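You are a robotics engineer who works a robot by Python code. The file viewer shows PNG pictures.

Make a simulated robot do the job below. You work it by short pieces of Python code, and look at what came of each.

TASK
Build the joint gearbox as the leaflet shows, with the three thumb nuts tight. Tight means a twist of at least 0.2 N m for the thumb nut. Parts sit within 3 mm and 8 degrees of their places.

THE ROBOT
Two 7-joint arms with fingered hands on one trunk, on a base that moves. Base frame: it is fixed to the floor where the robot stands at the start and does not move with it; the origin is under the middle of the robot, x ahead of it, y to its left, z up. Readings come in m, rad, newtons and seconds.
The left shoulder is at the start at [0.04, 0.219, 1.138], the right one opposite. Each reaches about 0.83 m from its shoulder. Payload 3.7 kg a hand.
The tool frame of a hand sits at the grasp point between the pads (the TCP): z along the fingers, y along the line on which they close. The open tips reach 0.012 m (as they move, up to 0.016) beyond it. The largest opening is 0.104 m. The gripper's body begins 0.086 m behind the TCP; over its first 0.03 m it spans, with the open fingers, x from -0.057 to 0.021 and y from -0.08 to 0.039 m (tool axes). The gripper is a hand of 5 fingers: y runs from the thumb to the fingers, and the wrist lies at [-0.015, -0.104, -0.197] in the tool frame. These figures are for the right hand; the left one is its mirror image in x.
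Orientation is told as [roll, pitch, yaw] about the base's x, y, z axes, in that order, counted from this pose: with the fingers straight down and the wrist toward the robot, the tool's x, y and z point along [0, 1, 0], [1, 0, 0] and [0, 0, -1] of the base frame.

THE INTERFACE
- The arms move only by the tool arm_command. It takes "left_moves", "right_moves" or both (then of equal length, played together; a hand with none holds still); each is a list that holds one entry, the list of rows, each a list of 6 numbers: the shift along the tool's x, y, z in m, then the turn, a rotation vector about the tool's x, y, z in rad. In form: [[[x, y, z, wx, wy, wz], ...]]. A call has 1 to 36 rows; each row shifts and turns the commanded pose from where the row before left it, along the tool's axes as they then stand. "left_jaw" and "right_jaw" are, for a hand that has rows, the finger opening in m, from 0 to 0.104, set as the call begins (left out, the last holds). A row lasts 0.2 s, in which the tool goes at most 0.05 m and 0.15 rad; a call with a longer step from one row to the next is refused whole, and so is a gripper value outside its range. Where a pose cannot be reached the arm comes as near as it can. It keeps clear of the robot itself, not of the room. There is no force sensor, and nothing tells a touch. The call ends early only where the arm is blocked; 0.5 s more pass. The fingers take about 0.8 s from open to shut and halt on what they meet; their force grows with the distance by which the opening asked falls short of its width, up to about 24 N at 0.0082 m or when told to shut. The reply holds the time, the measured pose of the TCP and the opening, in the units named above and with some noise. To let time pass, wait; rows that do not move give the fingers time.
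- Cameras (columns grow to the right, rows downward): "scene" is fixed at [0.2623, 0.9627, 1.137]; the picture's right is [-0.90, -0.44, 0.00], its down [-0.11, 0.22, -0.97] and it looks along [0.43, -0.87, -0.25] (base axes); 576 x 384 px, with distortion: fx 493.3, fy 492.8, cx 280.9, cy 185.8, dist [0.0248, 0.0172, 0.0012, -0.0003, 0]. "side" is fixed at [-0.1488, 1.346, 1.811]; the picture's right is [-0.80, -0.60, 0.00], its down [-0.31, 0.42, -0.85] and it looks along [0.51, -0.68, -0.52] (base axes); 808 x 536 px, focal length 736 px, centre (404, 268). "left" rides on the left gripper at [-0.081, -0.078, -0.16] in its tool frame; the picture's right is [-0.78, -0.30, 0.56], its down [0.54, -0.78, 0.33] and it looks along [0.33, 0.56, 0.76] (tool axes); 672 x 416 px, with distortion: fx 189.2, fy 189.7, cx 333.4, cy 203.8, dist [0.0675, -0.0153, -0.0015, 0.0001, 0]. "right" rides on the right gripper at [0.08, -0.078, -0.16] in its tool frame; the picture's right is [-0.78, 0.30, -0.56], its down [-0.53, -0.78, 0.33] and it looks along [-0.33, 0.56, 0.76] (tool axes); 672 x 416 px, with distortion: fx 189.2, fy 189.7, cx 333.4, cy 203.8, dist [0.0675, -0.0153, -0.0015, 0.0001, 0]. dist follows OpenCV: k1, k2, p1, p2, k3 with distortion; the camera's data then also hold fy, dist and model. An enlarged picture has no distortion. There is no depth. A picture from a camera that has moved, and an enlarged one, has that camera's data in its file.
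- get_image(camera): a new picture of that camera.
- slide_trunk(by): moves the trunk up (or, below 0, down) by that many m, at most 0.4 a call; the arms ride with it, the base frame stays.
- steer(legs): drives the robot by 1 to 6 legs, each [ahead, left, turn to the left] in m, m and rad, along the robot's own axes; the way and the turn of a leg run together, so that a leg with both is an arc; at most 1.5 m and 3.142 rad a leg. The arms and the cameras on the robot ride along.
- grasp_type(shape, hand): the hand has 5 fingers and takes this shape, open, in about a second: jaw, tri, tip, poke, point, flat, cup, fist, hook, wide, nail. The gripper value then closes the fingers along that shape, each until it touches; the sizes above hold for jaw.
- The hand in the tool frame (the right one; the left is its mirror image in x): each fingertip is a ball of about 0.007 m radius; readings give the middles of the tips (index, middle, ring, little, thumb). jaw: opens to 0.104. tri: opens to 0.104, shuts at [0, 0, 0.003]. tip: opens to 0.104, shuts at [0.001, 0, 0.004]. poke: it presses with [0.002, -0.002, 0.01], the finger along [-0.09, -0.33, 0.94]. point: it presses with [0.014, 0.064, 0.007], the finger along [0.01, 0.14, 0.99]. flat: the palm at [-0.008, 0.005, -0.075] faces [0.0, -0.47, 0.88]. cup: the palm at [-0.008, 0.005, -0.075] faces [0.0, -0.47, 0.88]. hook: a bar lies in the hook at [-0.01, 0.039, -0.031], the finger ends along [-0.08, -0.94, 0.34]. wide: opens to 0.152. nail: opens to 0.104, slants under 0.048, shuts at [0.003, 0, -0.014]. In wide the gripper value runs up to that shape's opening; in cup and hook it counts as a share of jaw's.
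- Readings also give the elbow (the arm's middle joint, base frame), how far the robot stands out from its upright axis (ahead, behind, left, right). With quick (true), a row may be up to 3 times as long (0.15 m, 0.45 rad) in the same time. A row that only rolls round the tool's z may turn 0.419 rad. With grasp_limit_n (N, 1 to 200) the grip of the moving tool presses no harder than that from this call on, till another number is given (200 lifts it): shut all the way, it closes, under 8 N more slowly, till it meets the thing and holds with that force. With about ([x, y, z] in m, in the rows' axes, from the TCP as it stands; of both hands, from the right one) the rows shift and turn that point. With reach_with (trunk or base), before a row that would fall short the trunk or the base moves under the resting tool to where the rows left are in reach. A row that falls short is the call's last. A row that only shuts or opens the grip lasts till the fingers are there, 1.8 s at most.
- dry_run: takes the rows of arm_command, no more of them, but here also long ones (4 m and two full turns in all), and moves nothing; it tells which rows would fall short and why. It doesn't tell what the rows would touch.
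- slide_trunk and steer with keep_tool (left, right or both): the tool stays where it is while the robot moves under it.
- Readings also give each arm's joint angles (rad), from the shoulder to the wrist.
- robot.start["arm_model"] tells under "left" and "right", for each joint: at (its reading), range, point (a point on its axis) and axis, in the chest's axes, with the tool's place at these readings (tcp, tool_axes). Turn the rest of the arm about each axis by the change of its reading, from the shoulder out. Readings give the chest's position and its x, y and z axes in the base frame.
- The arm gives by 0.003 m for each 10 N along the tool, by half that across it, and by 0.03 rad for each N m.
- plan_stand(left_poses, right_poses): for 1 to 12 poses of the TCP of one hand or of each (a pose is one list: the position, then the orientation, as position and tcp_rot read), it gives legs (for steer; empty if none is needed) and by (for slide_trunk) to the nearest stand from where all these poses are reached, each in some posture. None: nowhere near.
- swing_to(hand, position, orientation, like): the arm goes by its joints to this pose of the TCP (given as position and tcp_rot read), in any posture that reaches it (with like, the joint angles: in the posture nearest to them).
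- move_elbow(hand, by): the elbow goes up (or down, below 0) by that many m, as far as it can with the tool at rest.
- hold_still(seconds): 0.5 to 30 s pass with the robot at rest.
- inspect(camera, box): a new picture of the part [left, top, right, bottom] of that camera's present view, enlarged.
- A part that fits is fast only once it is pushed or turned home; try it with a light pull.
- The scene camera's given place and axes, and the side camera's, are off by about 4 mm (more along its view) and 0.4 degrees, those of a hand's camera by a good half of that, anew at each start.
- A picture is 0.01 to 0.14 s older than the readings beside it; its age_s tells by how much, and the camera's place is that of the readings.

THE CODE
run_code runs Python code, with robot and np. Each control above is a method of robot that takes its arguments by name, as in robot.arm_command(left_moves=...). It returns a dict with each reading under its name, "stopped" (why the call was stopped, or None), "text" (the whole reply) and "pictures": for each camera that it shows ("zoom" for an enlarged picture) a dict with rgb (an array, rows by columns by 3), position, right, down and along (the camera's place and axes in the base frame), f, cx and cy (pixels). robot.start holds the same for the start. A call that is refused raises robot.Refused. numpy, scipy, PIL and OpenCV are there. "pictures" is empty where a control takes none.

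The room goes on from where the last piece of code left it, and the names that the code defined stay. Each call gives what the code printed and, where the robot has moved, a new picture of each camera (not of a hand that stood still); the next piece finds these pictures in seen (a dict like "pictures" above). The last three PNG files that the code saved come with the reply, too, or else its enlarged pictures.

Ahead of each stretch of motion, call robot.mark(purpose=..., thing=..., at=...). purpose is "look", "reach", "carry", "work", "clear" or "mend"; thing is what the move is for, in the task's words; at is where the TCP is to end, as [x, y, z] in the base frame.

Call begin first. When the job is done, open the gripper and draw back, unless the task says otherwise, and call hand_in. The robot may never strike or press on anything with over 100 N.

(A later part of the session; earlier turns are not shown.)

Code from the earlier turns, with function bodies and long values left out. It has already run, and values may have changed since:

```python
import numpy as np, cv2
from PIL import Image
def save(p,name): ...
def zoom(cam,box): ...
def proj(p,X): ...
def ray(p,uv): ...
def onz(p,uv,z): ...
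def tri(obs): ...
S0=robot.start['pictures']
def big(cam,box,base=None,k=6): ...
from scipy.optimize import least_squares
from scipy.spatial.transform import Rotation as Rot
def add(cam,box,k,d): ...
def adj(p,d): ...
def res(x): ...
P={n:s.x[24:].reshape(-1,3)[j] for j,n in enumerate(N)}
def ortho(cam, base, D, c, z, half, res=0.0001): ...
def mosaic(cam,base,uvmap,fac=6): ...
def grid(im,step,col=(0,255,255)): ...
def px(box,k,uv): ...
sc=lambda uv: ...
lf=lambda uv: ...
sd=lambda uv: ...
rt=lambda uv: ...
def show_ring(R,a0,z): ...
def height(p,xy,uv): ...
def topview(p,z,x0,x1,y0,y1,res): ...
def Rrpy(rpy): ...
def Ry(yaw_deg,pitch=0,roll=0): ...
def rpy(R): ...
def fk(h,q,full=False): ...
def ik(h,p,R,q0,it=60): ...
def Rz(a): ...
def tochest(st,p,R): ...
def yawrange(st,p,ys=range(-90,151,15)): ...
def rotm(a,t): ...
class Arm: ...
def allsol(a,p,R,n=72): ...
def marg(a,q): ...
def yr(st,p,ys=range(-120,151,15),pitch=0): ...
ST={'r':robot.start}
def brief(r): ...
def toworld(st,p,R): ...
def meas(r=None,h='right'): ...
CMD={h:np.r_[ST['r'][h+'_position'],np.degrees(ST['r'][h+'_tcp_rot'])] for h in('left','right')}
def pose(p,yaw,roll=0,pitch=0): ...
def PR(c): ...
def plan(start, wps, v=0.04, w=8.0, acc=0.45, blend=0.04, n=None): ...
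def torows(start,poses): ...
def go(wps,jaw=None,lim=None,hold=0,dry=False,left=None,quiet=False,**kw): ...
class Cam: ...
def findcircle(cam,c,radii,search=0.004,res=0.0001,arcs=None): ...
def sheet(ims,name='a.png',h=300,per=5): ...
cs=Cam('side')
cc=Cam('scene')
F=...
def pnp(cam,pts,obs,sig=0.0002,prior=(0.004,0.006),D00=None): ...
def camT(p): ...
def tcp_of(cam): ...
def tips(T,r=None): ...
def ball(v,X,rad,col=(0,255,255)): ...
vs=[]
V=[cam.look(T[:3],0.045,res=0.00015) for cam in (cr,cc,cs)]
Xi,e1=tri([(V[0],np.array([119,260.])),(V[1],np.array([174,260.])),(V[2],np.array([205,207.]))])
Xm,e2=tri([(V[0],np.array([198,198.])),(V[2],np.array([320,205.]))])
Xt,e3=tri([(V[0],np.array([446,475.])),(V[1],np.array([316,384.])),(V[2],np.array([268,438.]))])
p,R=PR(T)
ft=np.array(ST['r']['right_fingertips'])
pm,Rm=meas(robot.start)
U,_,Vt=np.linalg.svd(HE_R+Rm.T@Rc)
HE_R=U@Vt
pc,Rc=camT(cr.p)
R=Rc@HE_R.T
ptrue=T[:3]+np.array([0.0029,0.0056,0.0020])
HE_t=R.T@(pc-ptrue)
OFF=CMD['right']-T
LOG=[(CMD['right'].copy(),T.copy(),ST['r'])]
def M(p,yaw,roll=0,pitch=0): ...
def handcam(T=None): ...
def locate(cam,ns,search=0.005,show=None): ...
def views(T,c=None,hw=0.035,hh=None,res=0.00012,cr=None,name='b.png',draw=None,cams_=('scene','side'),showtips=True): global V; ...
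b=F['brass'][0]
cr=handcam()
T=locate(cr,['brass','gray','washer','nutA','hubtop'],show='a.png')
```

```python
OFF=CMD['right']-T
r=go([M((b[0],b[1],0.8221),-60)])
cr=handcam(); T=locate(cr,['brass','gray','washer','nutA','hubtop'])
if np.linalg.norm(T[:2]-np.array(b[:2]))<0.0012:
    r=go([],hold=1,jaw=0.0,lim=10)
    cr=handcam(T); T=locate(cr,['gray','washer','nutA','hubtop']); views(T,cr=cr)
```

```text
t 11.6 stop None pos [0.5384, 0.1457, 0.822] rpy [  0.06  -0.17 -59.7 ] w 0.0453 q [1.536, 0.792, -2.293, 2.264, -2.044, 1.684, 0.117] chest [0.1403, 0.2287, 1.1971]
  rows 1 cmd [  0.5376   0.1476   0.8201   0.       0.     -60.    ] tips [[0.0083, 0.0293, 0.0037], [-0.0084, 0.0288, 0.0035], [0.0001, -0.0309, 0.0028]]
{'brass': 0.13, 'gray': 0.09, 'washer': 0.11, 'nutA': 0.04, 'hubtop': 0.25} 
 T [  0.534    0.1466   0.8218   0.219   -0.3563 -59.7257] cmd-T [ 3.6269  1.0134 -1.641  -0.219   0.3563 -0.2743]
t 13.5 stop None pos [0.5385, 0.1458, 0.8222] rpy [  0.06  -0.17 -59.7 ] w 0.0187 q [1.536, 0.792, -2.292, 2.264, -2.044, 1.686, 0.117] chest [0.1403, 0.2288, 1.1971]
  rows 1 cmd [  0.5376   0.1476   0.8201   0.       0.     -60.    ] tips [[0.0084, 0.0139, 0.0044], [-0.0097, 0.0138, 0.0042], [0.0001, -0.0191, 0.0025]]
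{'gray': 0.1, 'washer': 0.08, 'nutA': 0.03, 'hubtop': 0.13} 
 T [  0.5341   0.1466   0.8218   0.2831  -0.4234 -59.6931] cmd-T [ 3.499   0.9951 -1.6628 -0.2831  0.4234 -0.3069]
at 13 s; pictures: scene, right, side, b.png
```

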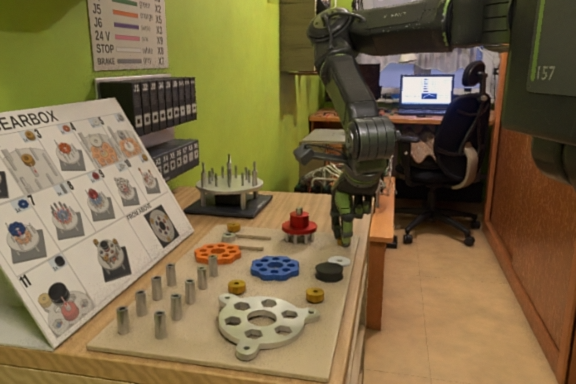

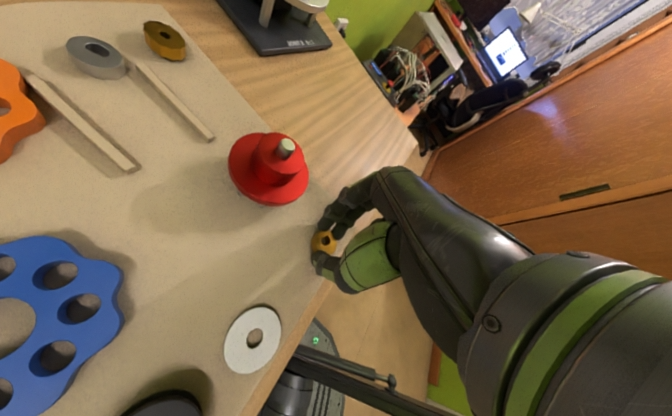

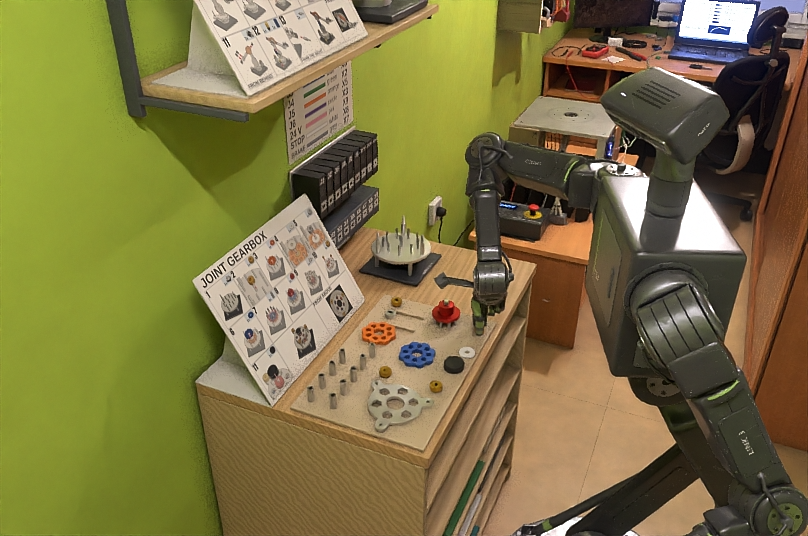

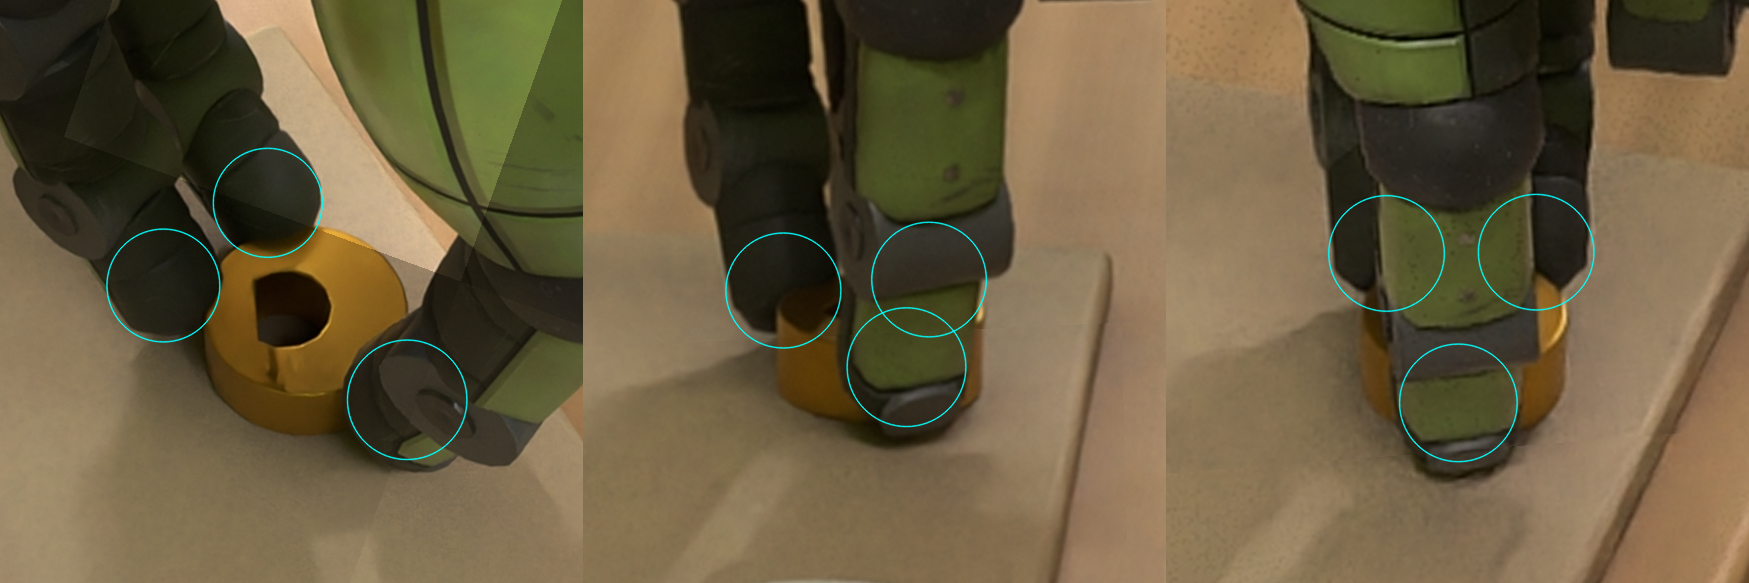

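```python
def circ(c,r,z,n=48,a0=0,a1=360):
    t=np.radians(np.linspace(a0,a1,n,endpoint=(a1-a0)<360)); return np.c_[c[0]+r*np.cos(t),c[1]+r*np.sin(t),np.full(n,z)],np.c_[-np.sin(t),np.cos(t),np.zeros(n)]
def seg(a,b,n=10):
    a=np.array(a,float);b=np.array(b,float); return a+np.linspace(0.08,0.92,n)[:,None]*(b-a),np.tile((b-a)/np.linalg.norm(b-a),(n,1))
def cat(L): return np.vstack([l[0] for l in L]),np.vstack([l[1] for l in L])
def cyl(c,r,z0,z1,o,top=True,bot=True,sides=True,n=48,ns=10):
    az=np.degrees(np.arctan2(o[1]-c[1],o[0]-c[0])); L=[]; b=np.degrees(np.arccos(min(1,r/np.hypot(o[1]-c[1],o[0]-c[0]))))
    if top: L.append(circ(c,r,z1,n))
    if bot: L.append(circ(c,r,z0,n//2,az-80,az+80))
    if sides:
        for s_ in(-b,b):
            t=np.radians(az+s_); x,y=c[0]+r*np.cos(t),c[1]+r*np.sin(t); L.append(seg((x,y,z0),(x,y,z1),ns))
    return L
def dshape(r,f,z,n=24):
    a=np.degrees(np.arccos(f/r)); h=np.sqrt(r*r-f*f); return [circ((0,0),r,z,n,a+5,355-a),seg((f,-h,z),(f,h,z),14)]
# part frames: origin at the bore's bottom centre, x along the flat's normal
def m_cam(e): return lambda o: cat(cyl((e,0),0.0124,0,0.010,o)+dshape(0.0055,0.004,0.010))
def Tm(x): return np.array(x[:3]),Rot.from_euler('xyz',x[3:6],degrees=True).as_matrix()
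def edgefit(Vs,model,x0,sig=(0.002,0.002,0.002,3,3,5),ks=(14,8,5,3,3),masks=None,draw=True,es=0.00015):
    x0=np.array(x0,float); x=x0.copy(); sig=np.array(sig,float); G=[]
    for v in Vs:
        f=cv2.GaussianBlur(np.sqrt(v['raw'].astype(np.float32)),(0,0),1.3); G.append(np.gradient(f,axis=(0,1)))
    for k in ks:
        obs=[]; p,R=Tm(x)
        for vi,v in enumerate(Vs):
            X,Tn=model(R.T@(v['position']-p)); q=proj(v,X@R.T+p); q2=proj(v,(X+1e-4*Tn)@R.T+p); t=q2-q; t/=np.linalg.norm(t,axis=1,keepdims=True); nr=np.c_[-t[:,1],t[:,0]]
            H,W=v['raw'].shape[:2]; ok=(q[:,0]>k)&(q[:,0]<W-k)&(q[:,1]>k)&(q[:,1]<H-k)
            if masks is not None and masks[vi] is not None: ok&=masks[vi](q,X@R.T+p)
            s_=np.arange(-k,k+0.1,0.5); Q=(q[:,None]+s_[None,:,None]*nr[:,None]).astype(np.float32)
            gy,gx=[cv2.remap(g,Q[...,0],Q[...,1],cv2.INTER_LINEAR) for g in G[vi]]
            gn=np.linalg.norm(gx*nr[:,None,0:1]+gy*nr[:,None,1:2],axis=-1); gt=np.linalg.norm(gx*t[:,None,0:1]+gy*t[:,None,1:2],axis=-1)
            sc=np.maximum(gn-gt,0)*np.exp(-0.5*(s_/(1.0*k))**2); j=sc.argmax(1); m=sc.max(1); ok&=(m>0.06)&(j>0)&(j<len(s_)-1)
            mm=np.linalg.norm(p-v['position'])/v['f']
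            obs.append((v,X[ok],Q[np.arange(len(q)),j][ok],nr[ok],np.minimum(m[ok]/0.25,1)*mm/es))
        def f(y):
            y=x0+y*sig; p,R=Tm(y); return np.concatenate([((proj(v,X@R.T+p)-Q)*nr).sum(1)*w for v,X,Q,nr,w in obs]+[(y-x0)/sig*1.0])
        def fr(y):
            r_=f(y); c=max(1.0,k/4); a=r_[:-6]; return np.r_[np.sign(a)*c*np.sqrt(np.log1p((a/c)**2))*0.4,r_[-6:]]
        s=least_squares(fr,(x-x0)/sig); x=x0+s.x*sig
    if draw:
        for v in Vs: overlay(v,model,x)
    return x
def overlay(v,model,x,col=(0,255,255)):
    p,R=Tm(x); X,_=model(R.T@(v['position']-p))
    for q in proj(v,X@R.T+p): cv2.circle(v['rgb'],(int(q[0]*16),int(q[1]*16)),16,col,-1,cv2.LINE_AA,4)
def look(cam,c,hw=0.03,hh=None,res=0.00012):
    v=cam.look(c,hw,hh,res=res); v['raw']=v['rgb'].copy(); return v
def show(Vs,name='b.png'):
    H=max(v['rgb'].shape[0] for v in Vs); Image.fromarray(np.hstack([np.pad(v['rgb'],((0,H-v['rgb'].shape[0]),(0,0),(0,0))) for v in Vs])).save(name)
def inhand(T,x):
    p,R=PR(T); q,Q=Tm(x); return R.T@(q-p),R.T@Q
def fromhand(T,H):
    p,R=PR(T); return np.r_[p+R@H[0],Rot.from_matrix(R@H[1]).as_euler('xyz',degrees=True)]
def toolfor(x,H,yaw0):
    q,Q=Tm(x); R=Q@H[1].T; c=np.r_[q-R@H[0],np.degrees(rpy(R))]; c[5]=(c[5]-yaw0+180)%360-180+yaw0; return c
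Vs=[look(c,T[:3]) for c in(cr,Cam('scene'),Cam('side'))]
x=edgefit(Vs,m_cam(-0.0025),[0.5366,0.1457,0.810,0,0,-12],sig=(0.002,0.002,0.0003,1,1,5)); print(x); H=inhand(T,x); print(H[0]); show(Vs,'a.png')
OFF=CMD['right']-T
robot.mark(purpose='carry',thing='brass eccentric cam',at=[0.860,0.0137,0.885])
r=go([M((T[0],T[1],0.85),-60)],v=0.012)
cr=handcam(); T=locate(cr,['gray','washer','nutA','hubtop'])
Vs=[look(c,T[:3]) for c in(cr,Cam('scene'),Cam('side'))]
x=edgefit(Vs,m_cam(-0.0025),fromhand(T,H)); print(x); H=inhand(T,x); print(H[0]); show(Vs,'b.png')
```

```text
[ 0.5353  0.1476  0.8099  0.8893 -1.1082 -7.2112]
[ 0.0015 -0.0004  0.0119]
t 14.9 stop None pos [0.5374, 0.1459, 0.8504] rpy [  0.06  -0.17 -59.7 ] w 0.0142 q [1.604, 0.819, -2.274, 2.321, -1.988, 1.723, 0.106] chest [0.1402, 0.2295, 1.2005]
  rows 4 cmd [  0.5376   0.1476   0.8483   0.       0.     -60.    ] tips [[0.0073, 0.0098, 0.0027], [-0.0094, 0.0107, 0.0026], [0.0, -0.0153, 0.002]]
{'gray': 0.06, 'washer': 0.07, 'nutA': 0.13, 'hubtop': 0.14} 
 T [  0.5336   0.1464   0.8504   0.2966  -0.4183 -59.7006] cmd-T [ 4.0247  1.2222 -2.0656 -0.2966  0.4183 -0.2994]
[ 0.534   0.1484  0.8393  1.8157  0.7112 -7.6017]
[ 0.0013 -0.0017  0.0111]
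at 15 s; pictures: scene, right, side, a.png, b.png
```

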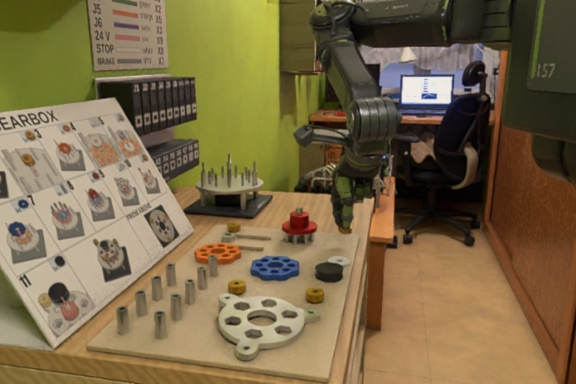

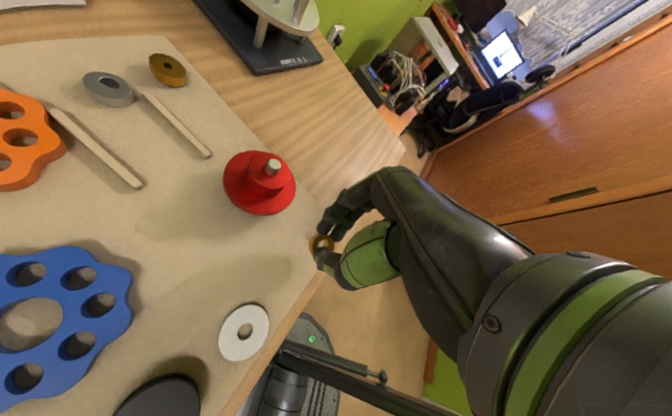

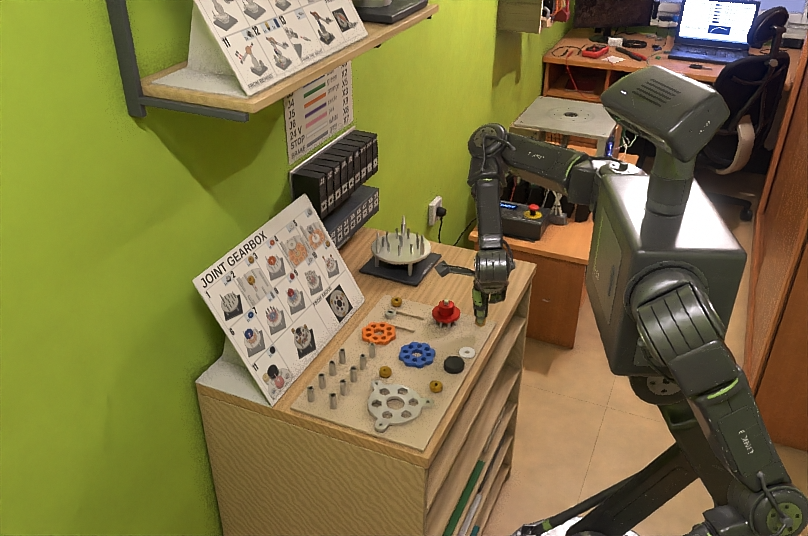

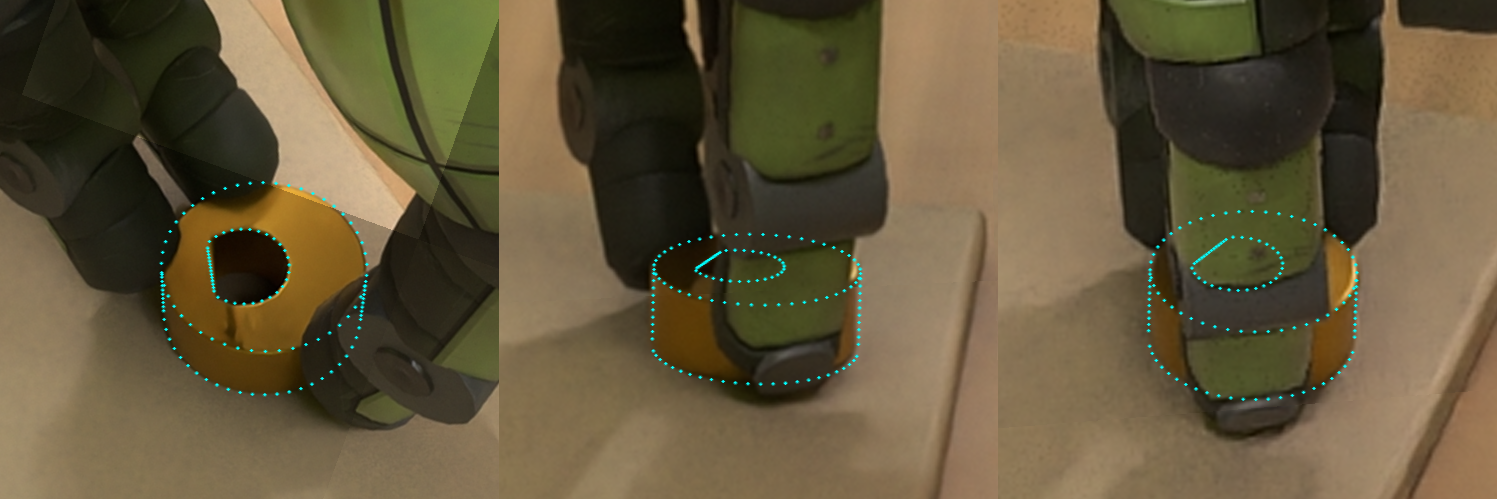

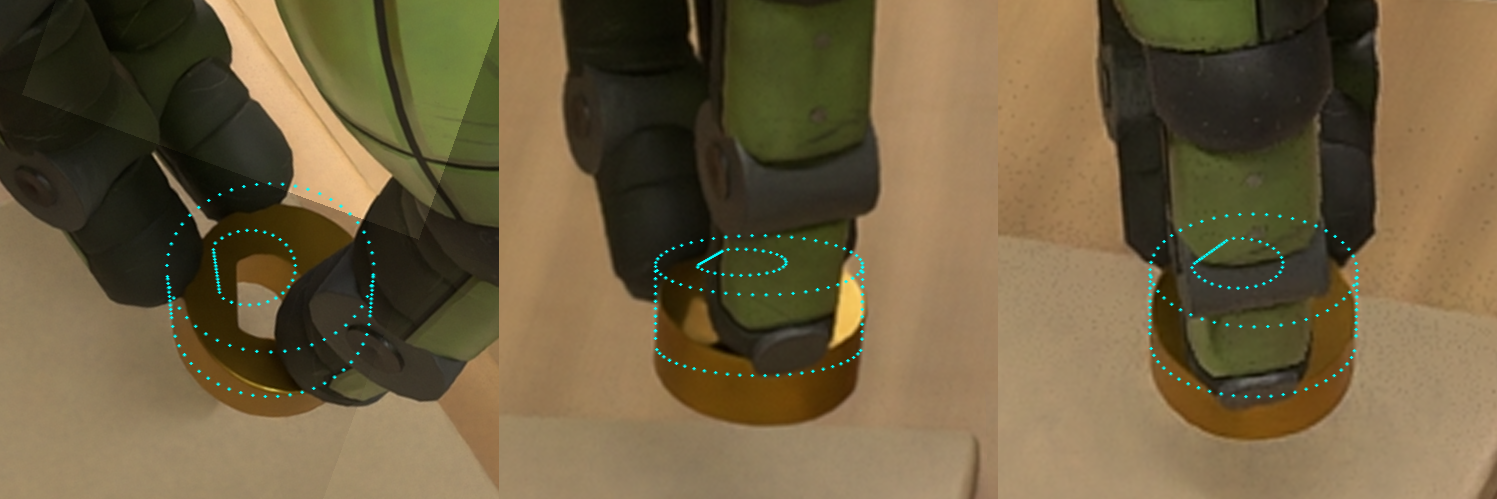

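```python
best=None
x0=fromhand(T,H); 
# start guess: thumb side down
ax=np.array([np.sin(np.radians(60)),np.cos(np.radians(60)),0])
Rg=Rot.from_rotvec(-ax*np.radians(18))*Rot.from_euler('z',-7,degrees=True)
for v in Vs: v['rgb']=v['raw'].copy()
x=edgefit(Vs,m_cam(-0.0025),np.r_[0.5343,0.1472,0.8350,Rg.as_euler('xyz',degrees=True)],sig=(0.003,0.003,0.003,10,10,10),ks=(20,14,8,5,3,3)); print(x); show(Vs,'b.png')
p,R=Tm(x); print(R[:,2],(circ((-0.0025,0),0.0124,0)[0]@R.T+p)[:,2].min()); print((tips(T)[[0,1,4]]-p)@R)
```

```text
[  0.5342   0.1484   0.8367 -11.771  -11.0269  -7.2362]
[-0.1601  0.226   0.9609] 0.8328239014419144
[[ 0.0133 -0.0071  0.0074]
 [ 0.0009 -0.0182  0.0076]
 [-0.0073  0.0071  0.015 ]]
at 15 s; pictures: b.png
```

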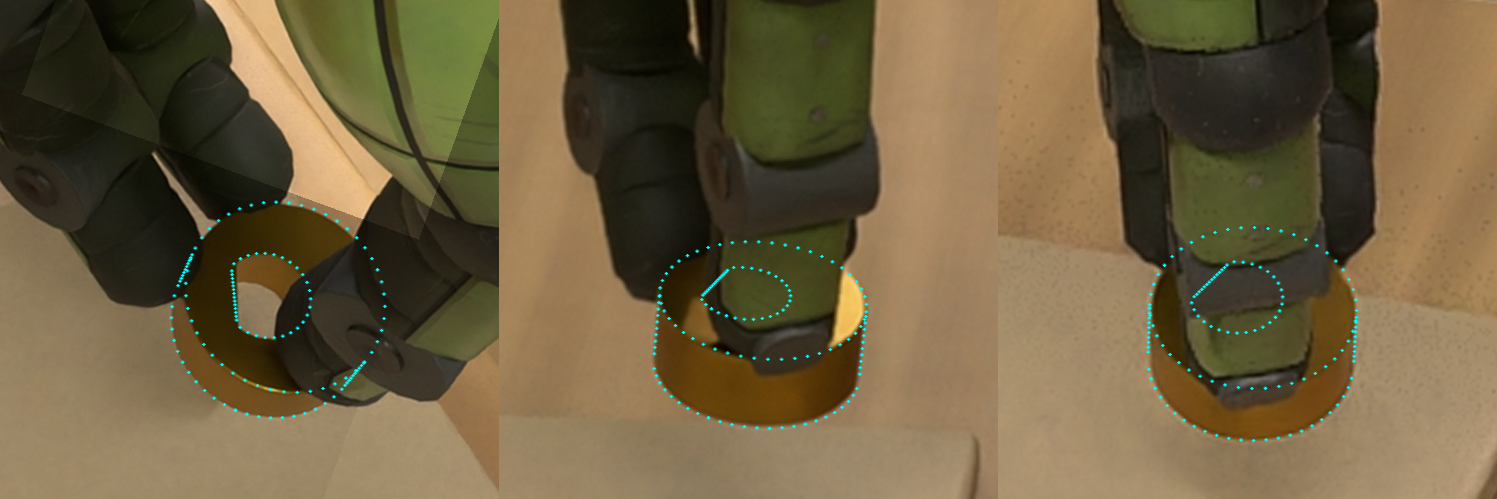

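```python
OFF=CMD['right']-T
robot.mark(purpose='mend',thing='brass eccentric cam',at=[0.534,0.146,0.82])
r=go([M((T[0],T[1],0.8255),-60)],v=0.012)
r=go([],hold=1,jaw=0.038)
cr=handcam(); T=locate(cr,['gray','washer','nutA','hubtop'])
Vs=[look(c,T[:3]) for c in(cr,Cam('scene'),Cam('side'))]
x=edgefit(Vs,m_cam(-0.0025),[0.5353,0.1476,0.810,0,0,-8],sig=(0.003,0.003,0.0003,1,1,8),ks=(24,14,8,5,3,3)); print(x); show(Vs,'b.png')
ft=tips(T); show([look(cr,ft[0]*0.5+ft[1]*0.5,0.022,res=0.00007),look(cr,ft[4],0.022,res=0.00007),look(Cam('scene'),ft[4],0.022,res=0.00007)],'a.png')
```

```text
t 16.0 stop None pos [0.5384, 0.1441, 0.8267] rpy [  0.06  -0.29 -59.7 ] w 0.015 q [1.543, 0.798, -2.293, 2.272, -2.042, 1.688, 0.117] chest [0.1401, 0.2295, 1.2006]
  rows 4 cmd [  0.5376   0.1476   0.8234   0.       0.     -60.    ] tips [[0.0073, 0.0098, 0.0027], [-0.0094, 0.0107, 0.0026], [0.0, -0.0153, 0.002]]
t 17.4 stop None pos [0.5384, 0.1447, 0.8273] rpy [  0.06  -0.17 -59.7 ] w 0.0365 q [1.541, 0.798, -2.295, 2.271, -2.044, 1.686, 0.117] chest [0.1402, 0.2295, 1.2005]
  rows 1 cmd [  0.5376   0.1476   0.8234   0.       0.     -60.    ] tips [[0.009, 0.0253, 0.004], [-0.0082, 0.0264, 0.0039], [0.0003, -0.027, 0.0031]]
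{'gray': 0.05, 'washer': 0.09, 'nutA': 0.08, 'hubtop': 0.15} 
 T [  0.5336   0.1452   0.8261   0.2663  -0.4165 -59.7033] cmd-T [ 3.9913  2.3954 -2.6312 -0.2663  0.4165 -0.2967]
[ 0.5348  0.1474  0.8098  0.5001 -0.8841 -8.5373]
at 17 s; pictures: scene, right, side, b.png, a.png
```

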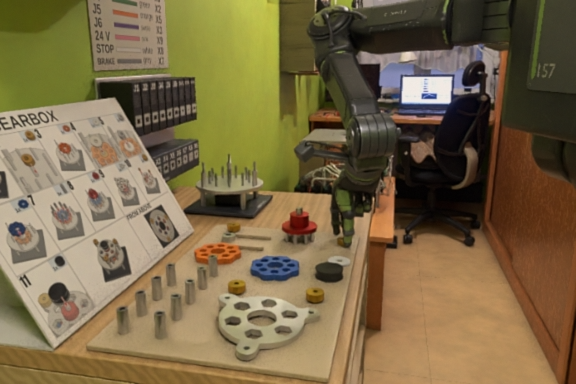

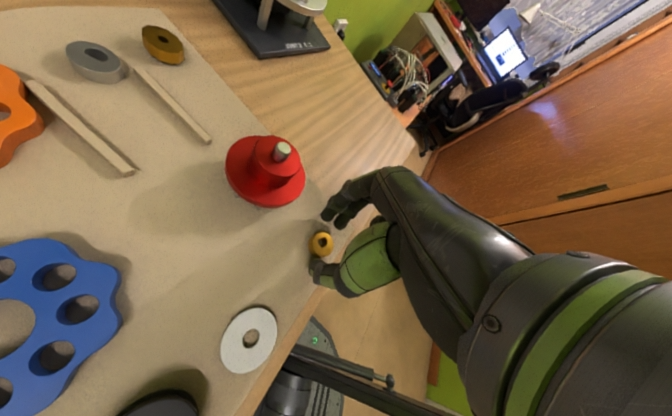

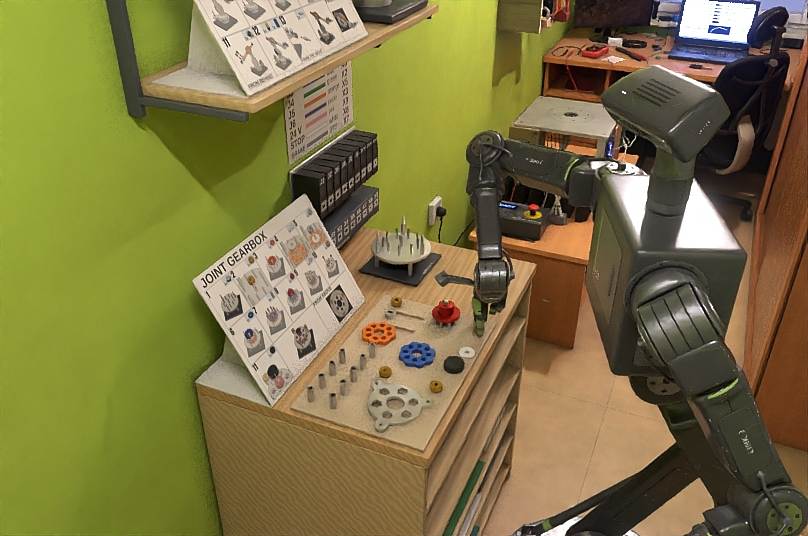

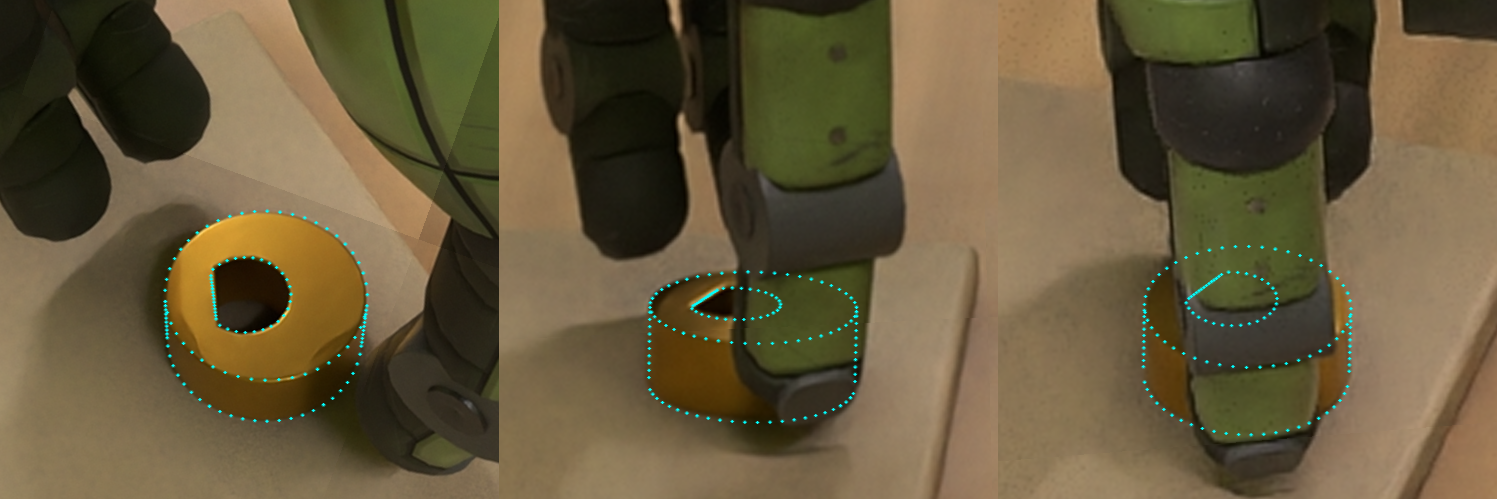

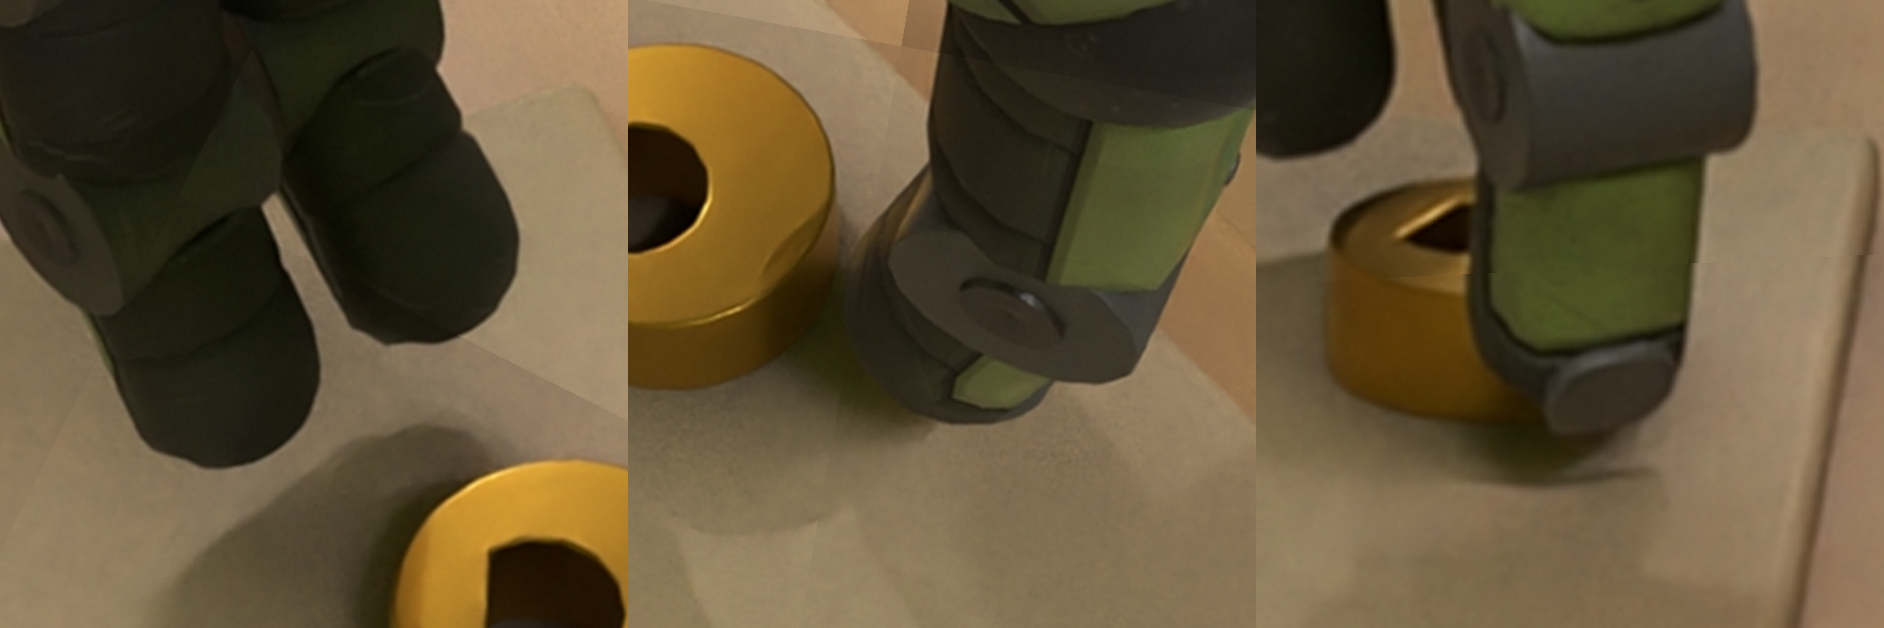

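```python
OFF=CMD['right']-T
r=go([M((0.5330,0.1466,0.8185),-60,pitch=-1.5)],v=0.006)
cr=handcam(); T=locate(cr,['gray','washer','nutA','hubtop']); views(T,cr=cr)
```

```text
t 18.5 stop None pos [0.538, 0.1456, 0.8203] rpy [  0.11  -1.32 -59.93] w 0.0365 q [1.518, 0.768, -2.292, 2.248, -2.04, 1.695, 0.136] chest [0.1392, 0.2296, 1.1999]
  rows 3 cmd [  0.537    0.149    0.8159   0.      -1.5    -60.    ] tips [[0.009, 0.0253, 0.004], [-0.0082, 0.0264, 0.0039], [0.0, -0.0258, 0.0028]]
{'gray': 0.1, 'washer': 0.08, 'nutA': 0.03, 'hubtop': 0.13} 
 T [  0.5328   0.1473   0.8208   0.2727  -1.6263 -59.9067] cmd-T [ 4.2168  1.6975 -4.9464 -0.2727  0.1263 -0.0933]
at 18 s; pictures: scene, right, side, b.png
```

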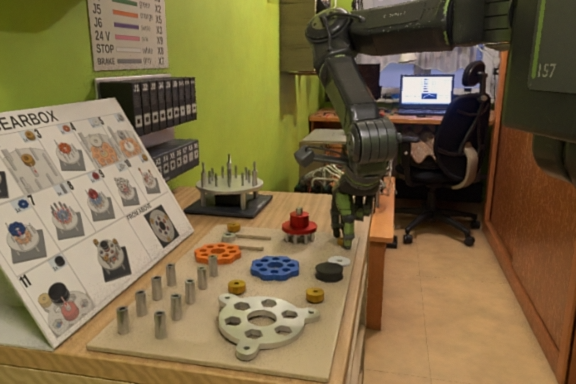

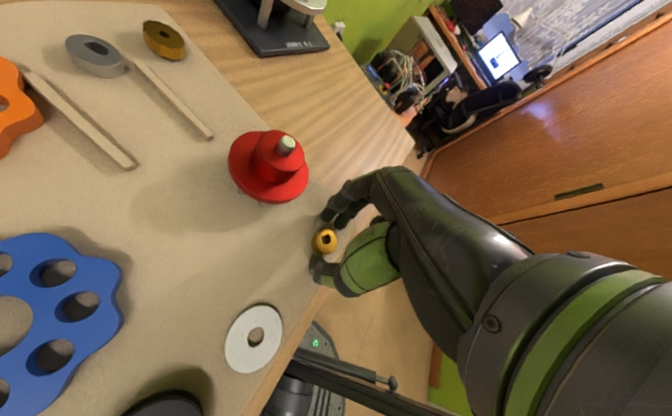

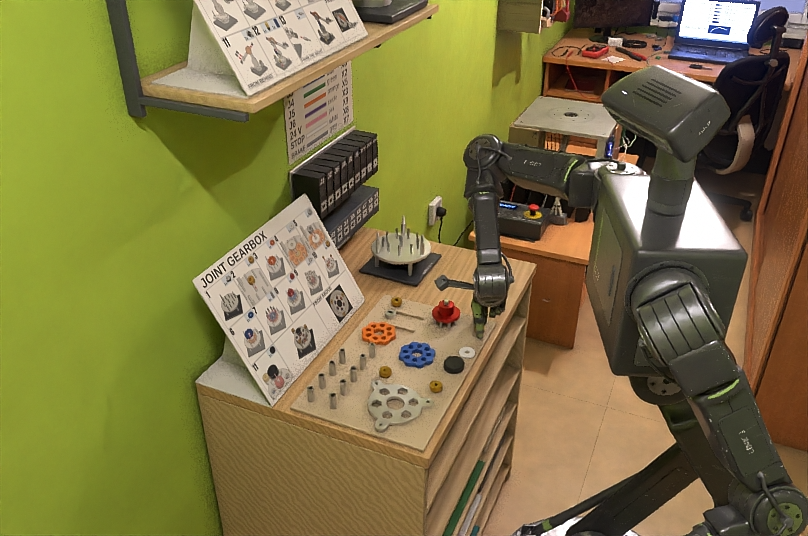

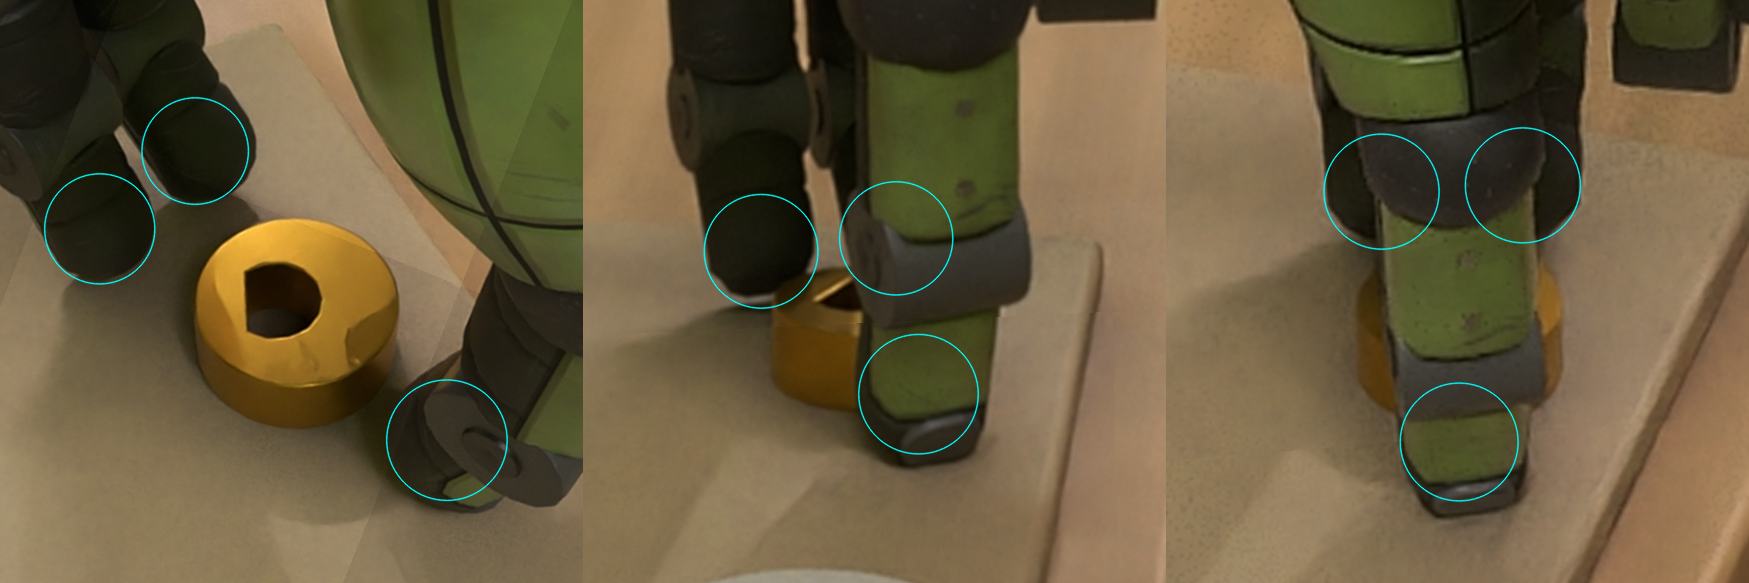

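```python
r=go([M((0.5332,0.1462,0.8188),-60,pitch=0.5)],v=0.006)
r=go([],hold=1,jaw=0.0,lim=6)
cr=handcam(); T=locate(cr,['gray','washer','nutA','hubtop'])
Vs=[look(c,T[:3]) for c in(cr,Cam('scene'),Cam('side'))]
x=edgefit(Vs,m_cam(-0.0025),x,sig=(0.003,0.003,0.0005,2,2,8),ks=(14,8,5,3,3)); print(x); H=inhand(T,x); print(H[0]); show(Vs,'a.png')
p,R=Tm(x); print((tips(T)[[0,1,4]]-p)@R)
```

```text
t 19.4 stop None pos [0.5381, 0.1469, 0.8202] rpy [  0.46   0.06 -59.82] w 0.0385 q [1.524, 0.792, -2.295, 2.258, -2.059, 1.676, 0.124] chest [0.1396, 0.2297, 1.1998]
  rows 2 cmd [  0.5372   0.1486   0.8162   0.       0.5    -60.    ] tips [[0.0085, 0.025, 0.0041], [-0.0082, 0.0264, 0.0039], [0.0014, -0.0284, 0.0027]]
t 20.2 stop None pos [0.5372, 0.1446, 0.8205] rpy [  0.11  -0.06 -60.05] w 0.021 q [1.525, 0.794, -2.293, 2.255, -2.053, 1.677, 0.119] chest [0.1393, 0.2293, 1.1999]
  rows 1 cmd [  0.5372   0.1486   0.8162   0.       0.5    -60.    ] tips [[0.0098, 0.019, 0.0045], [-0.0076, 0.016, 0.0042], [0.0, -0.0199, 0.0031]]
{'gray': 0.14, 'washer': 0.09, 'nutA': 0.15, 'hubtop': 0.18} 
 T [  0.5337   0.1456   0.8202   0.4148  -0.0607 -59.9209] cmd-T [ 3.5174  3.0059 -4.0279 -0.4148  0.5607 -0.0791]
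[ 0.5356  0.1464  0.8096  2.3487 -1.0763 -7.6336]
[0.002  0.0002 0.0106]
[[ 0.0177 -0.0099  0.0063]
 [ 0.0021 -0.0181  0.0071]
 [-0.0138  0.015   0.0071]]
at 20 s; pictures: scene, right, side, a.png
```

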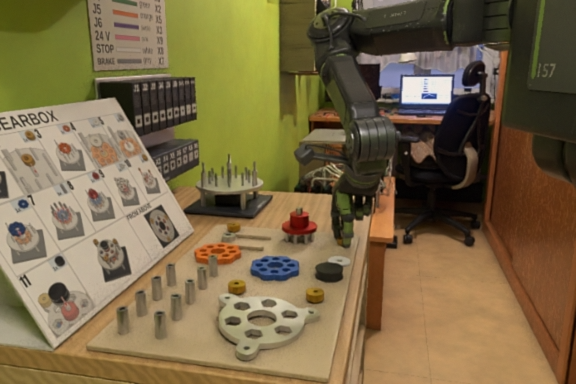

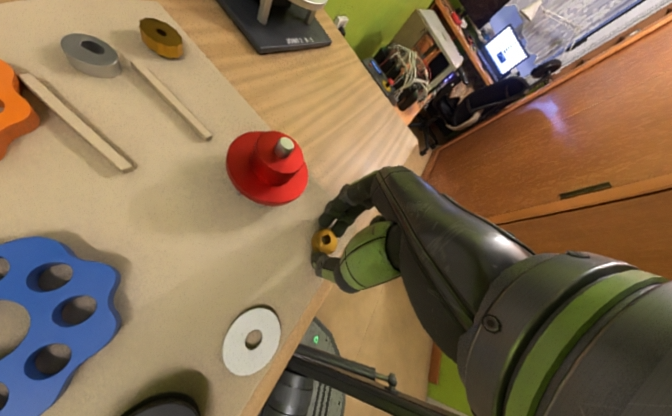

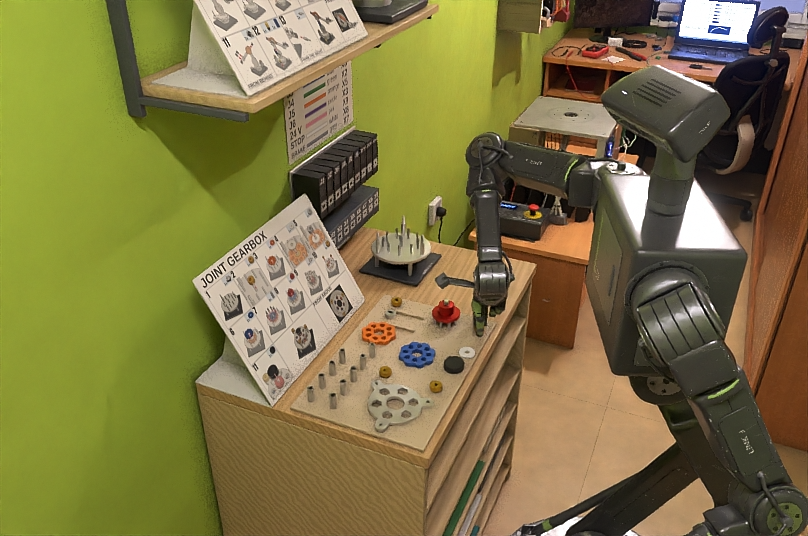

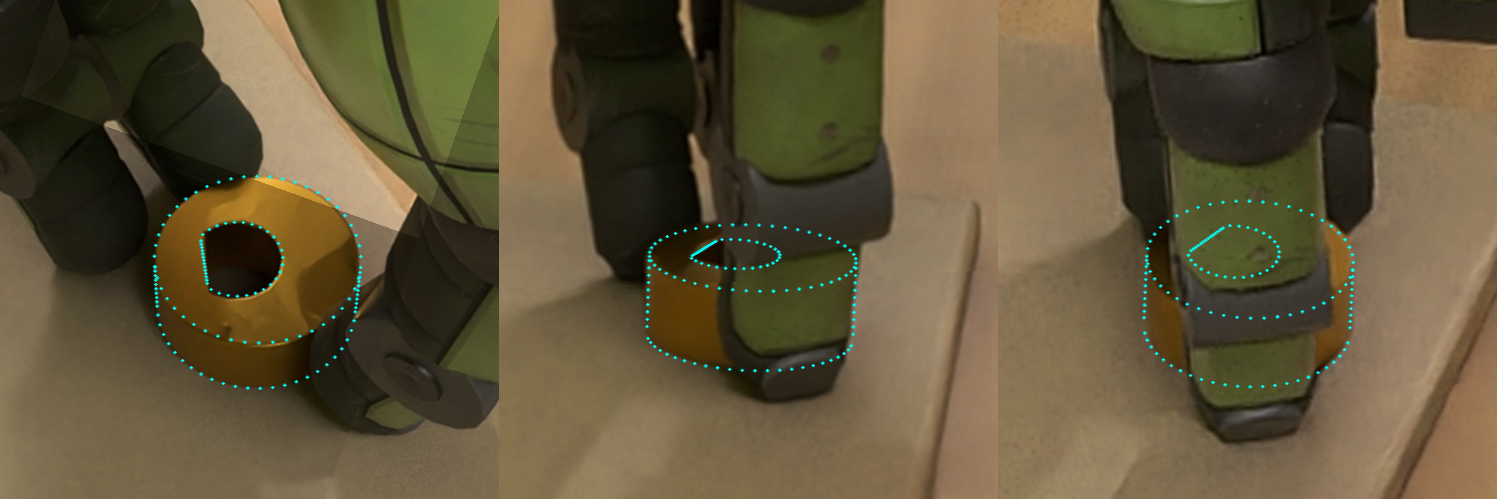

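```python
r=go([M((0.5332,0.1462,0.8203),-60,pitch=0.3)],hold=3,jaw=0.0)
cr=handcam(); T=locate(cr,['gray','washer','nutA','hubtop'])
Vs=[look(c,T[:3]) for c in(cr,Cam('scene'),Cam('side'))]
x=edgefit(Vs,m_cam(-0.0025),x,sig=(0.003,0.003,0.0005,2,2,8),ks=(14,8,5,3,3)); print(x); H=inhand(T,x); print(H[0]); show(Vs,'a.png')
p,R=Tm(x); print((tips(T)[[0,1,4]]-p)@R)
```

```text
t 21.4 stop None pos [0.5376, 0.1453, 0.8209] rpy [ -0.06   0.17 -59.87] w 0.0173 q [1.524, 0.792, -2.293, 2.257, -2.051, 1.676, 0.119] chest [0.1414, 0.2283, 1.1996]
  rows 4 cmd [  0.5372   0.1486   0.8177   0.       0.3    -60.    ] tips [[0.0085, 0.0152, 0.0039], [-0.0092, 0.0158, 0.0038], [0.0001, -0.019, 0.0026]]
{'gray': 0.07, 'washer': 0.08, 'nutA': 0.09, 'hubtop': 0.18} 
 T [  0.5331   0.1465   0.8201   0.2353   0.0184 -59.9224] cmd-T [ 4.1023  2.0454 -2.4701 -0.2353  0.2816 -0.0776]
[ 0.535   0.1472  0.8096  1.7658 -1.4604 -5.3001]
[0.002  0.0004 0.0106]
[[ 0.014  -0.0081  0.0066]
 [-0.     -0.0189  0.0073]
 [-0.0126  0.0149  0.0078]]
at 21 s; pictures: scene, right, side, a.png
```

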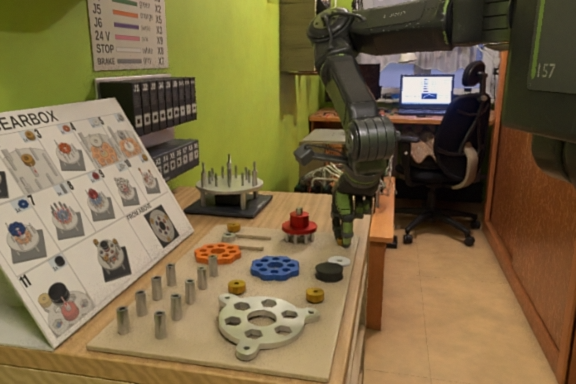

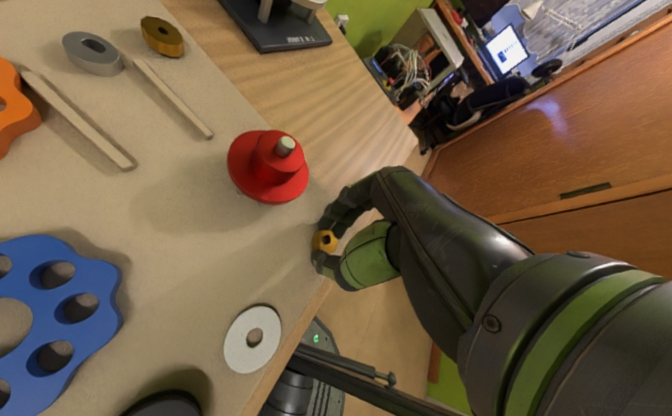

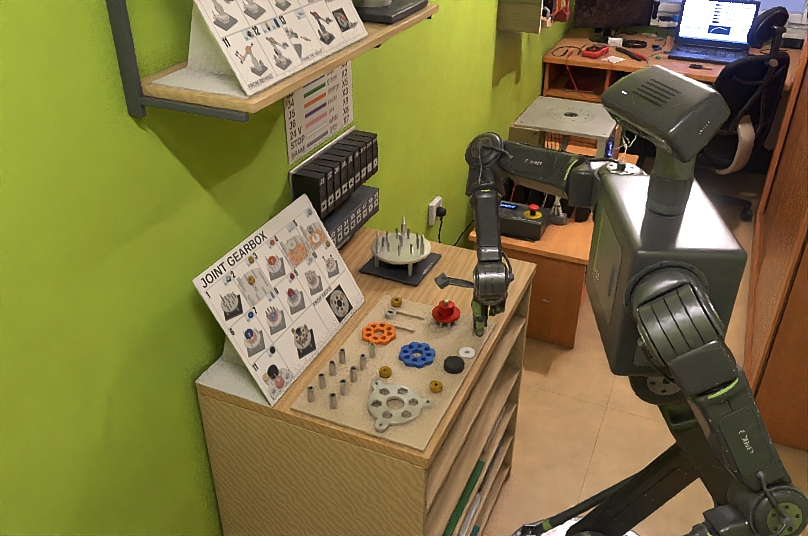

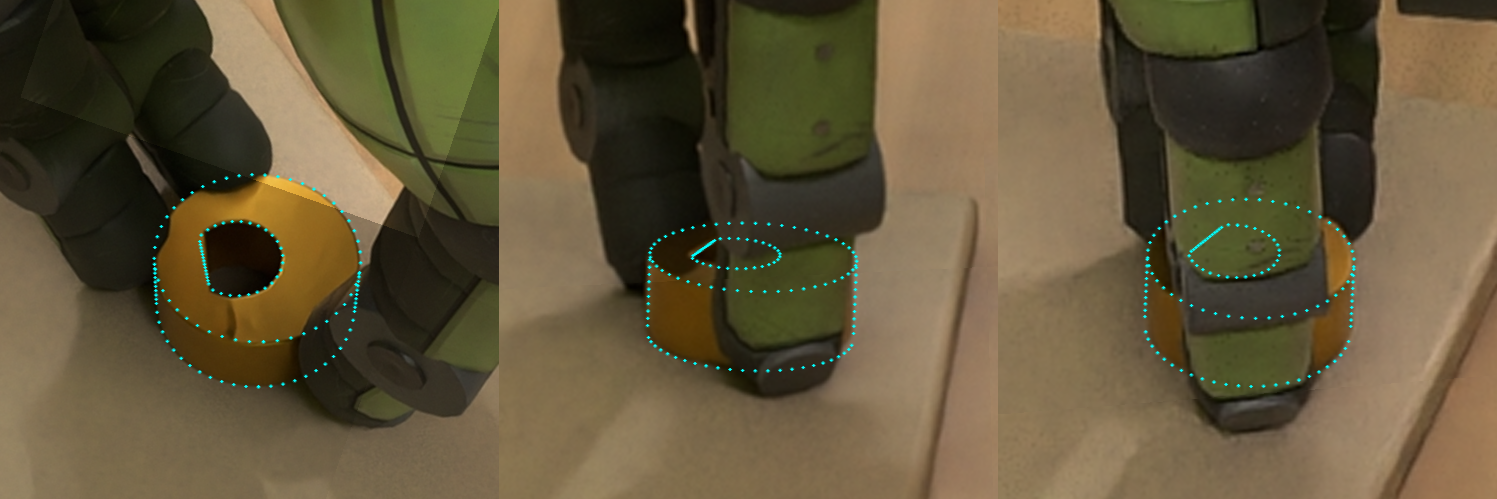

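```python
robot.mark(purpose='carry',thing='brass eccentric cam',at=[0.860,0.0137,0.885])
r=go([M((0.5332,0.1462,0.85),-60,pitch=0.3)],v=0.010)
cr=handcam(); T=locate(cr,['gray','washer','nutA','hubtop'])
Vs=[look(c,T[:3]) for c in(cr,Cam('scene'),Cam('side'))]
x=edgefit(Vs,m_cam(-0.0025),fromhand(T,H),sig=(0.003,0.003,0.003,8,8,8),ks=(20,14,8,5,3,3)); print(x); H=inhand(T,x); print(H[0]); show(Vs,'a.png')
p,R=Tm(x); print((tips(T)[[0,1,4]]-p)@R)
```

```text
t 22.7 stop None pos [0.5367, 0.1466, 0.8489] rpy [ -0.06   0.17 -59.87] w 0.0167 q [1.592, 0.822, -2.26, 2.318, -1.986, 1.724, 0.105] chest [0.1414, 0.2283, 1.1996]
  rows 5 cmd [  0.5372   0.1486   0.8474   0.       0.3    -60.    ] tips [[0.0085, 0.0152, 0.0039], [-0.0092, 0.0158, 0.0038], [0.0001, -0.019, 0.0026]]
{'gray': 0.02, 'washer': 0.07, 'nutA': 0.08, 'hubtop': 0.18} 
 T [  0.5325   0.1479   0.8492   0.223    0.106  -59.9257] cmd-T [ 4.6561  0.6689 -1.8197 -0.223   0.194  -0.0743]
[ 0.5341  0.1483  0.8382  1.0079 -1.0093 -9.0529]
[0.0015 0.0005 0.011 ]
[[ 0.0148 -0.0069  0.007 ]
 [ 0.0015 -0.0185  0.0074]
 [-0.0133  0.0144  0.0084]]
at 23 s; pictures: scene, right, side, a.png
```

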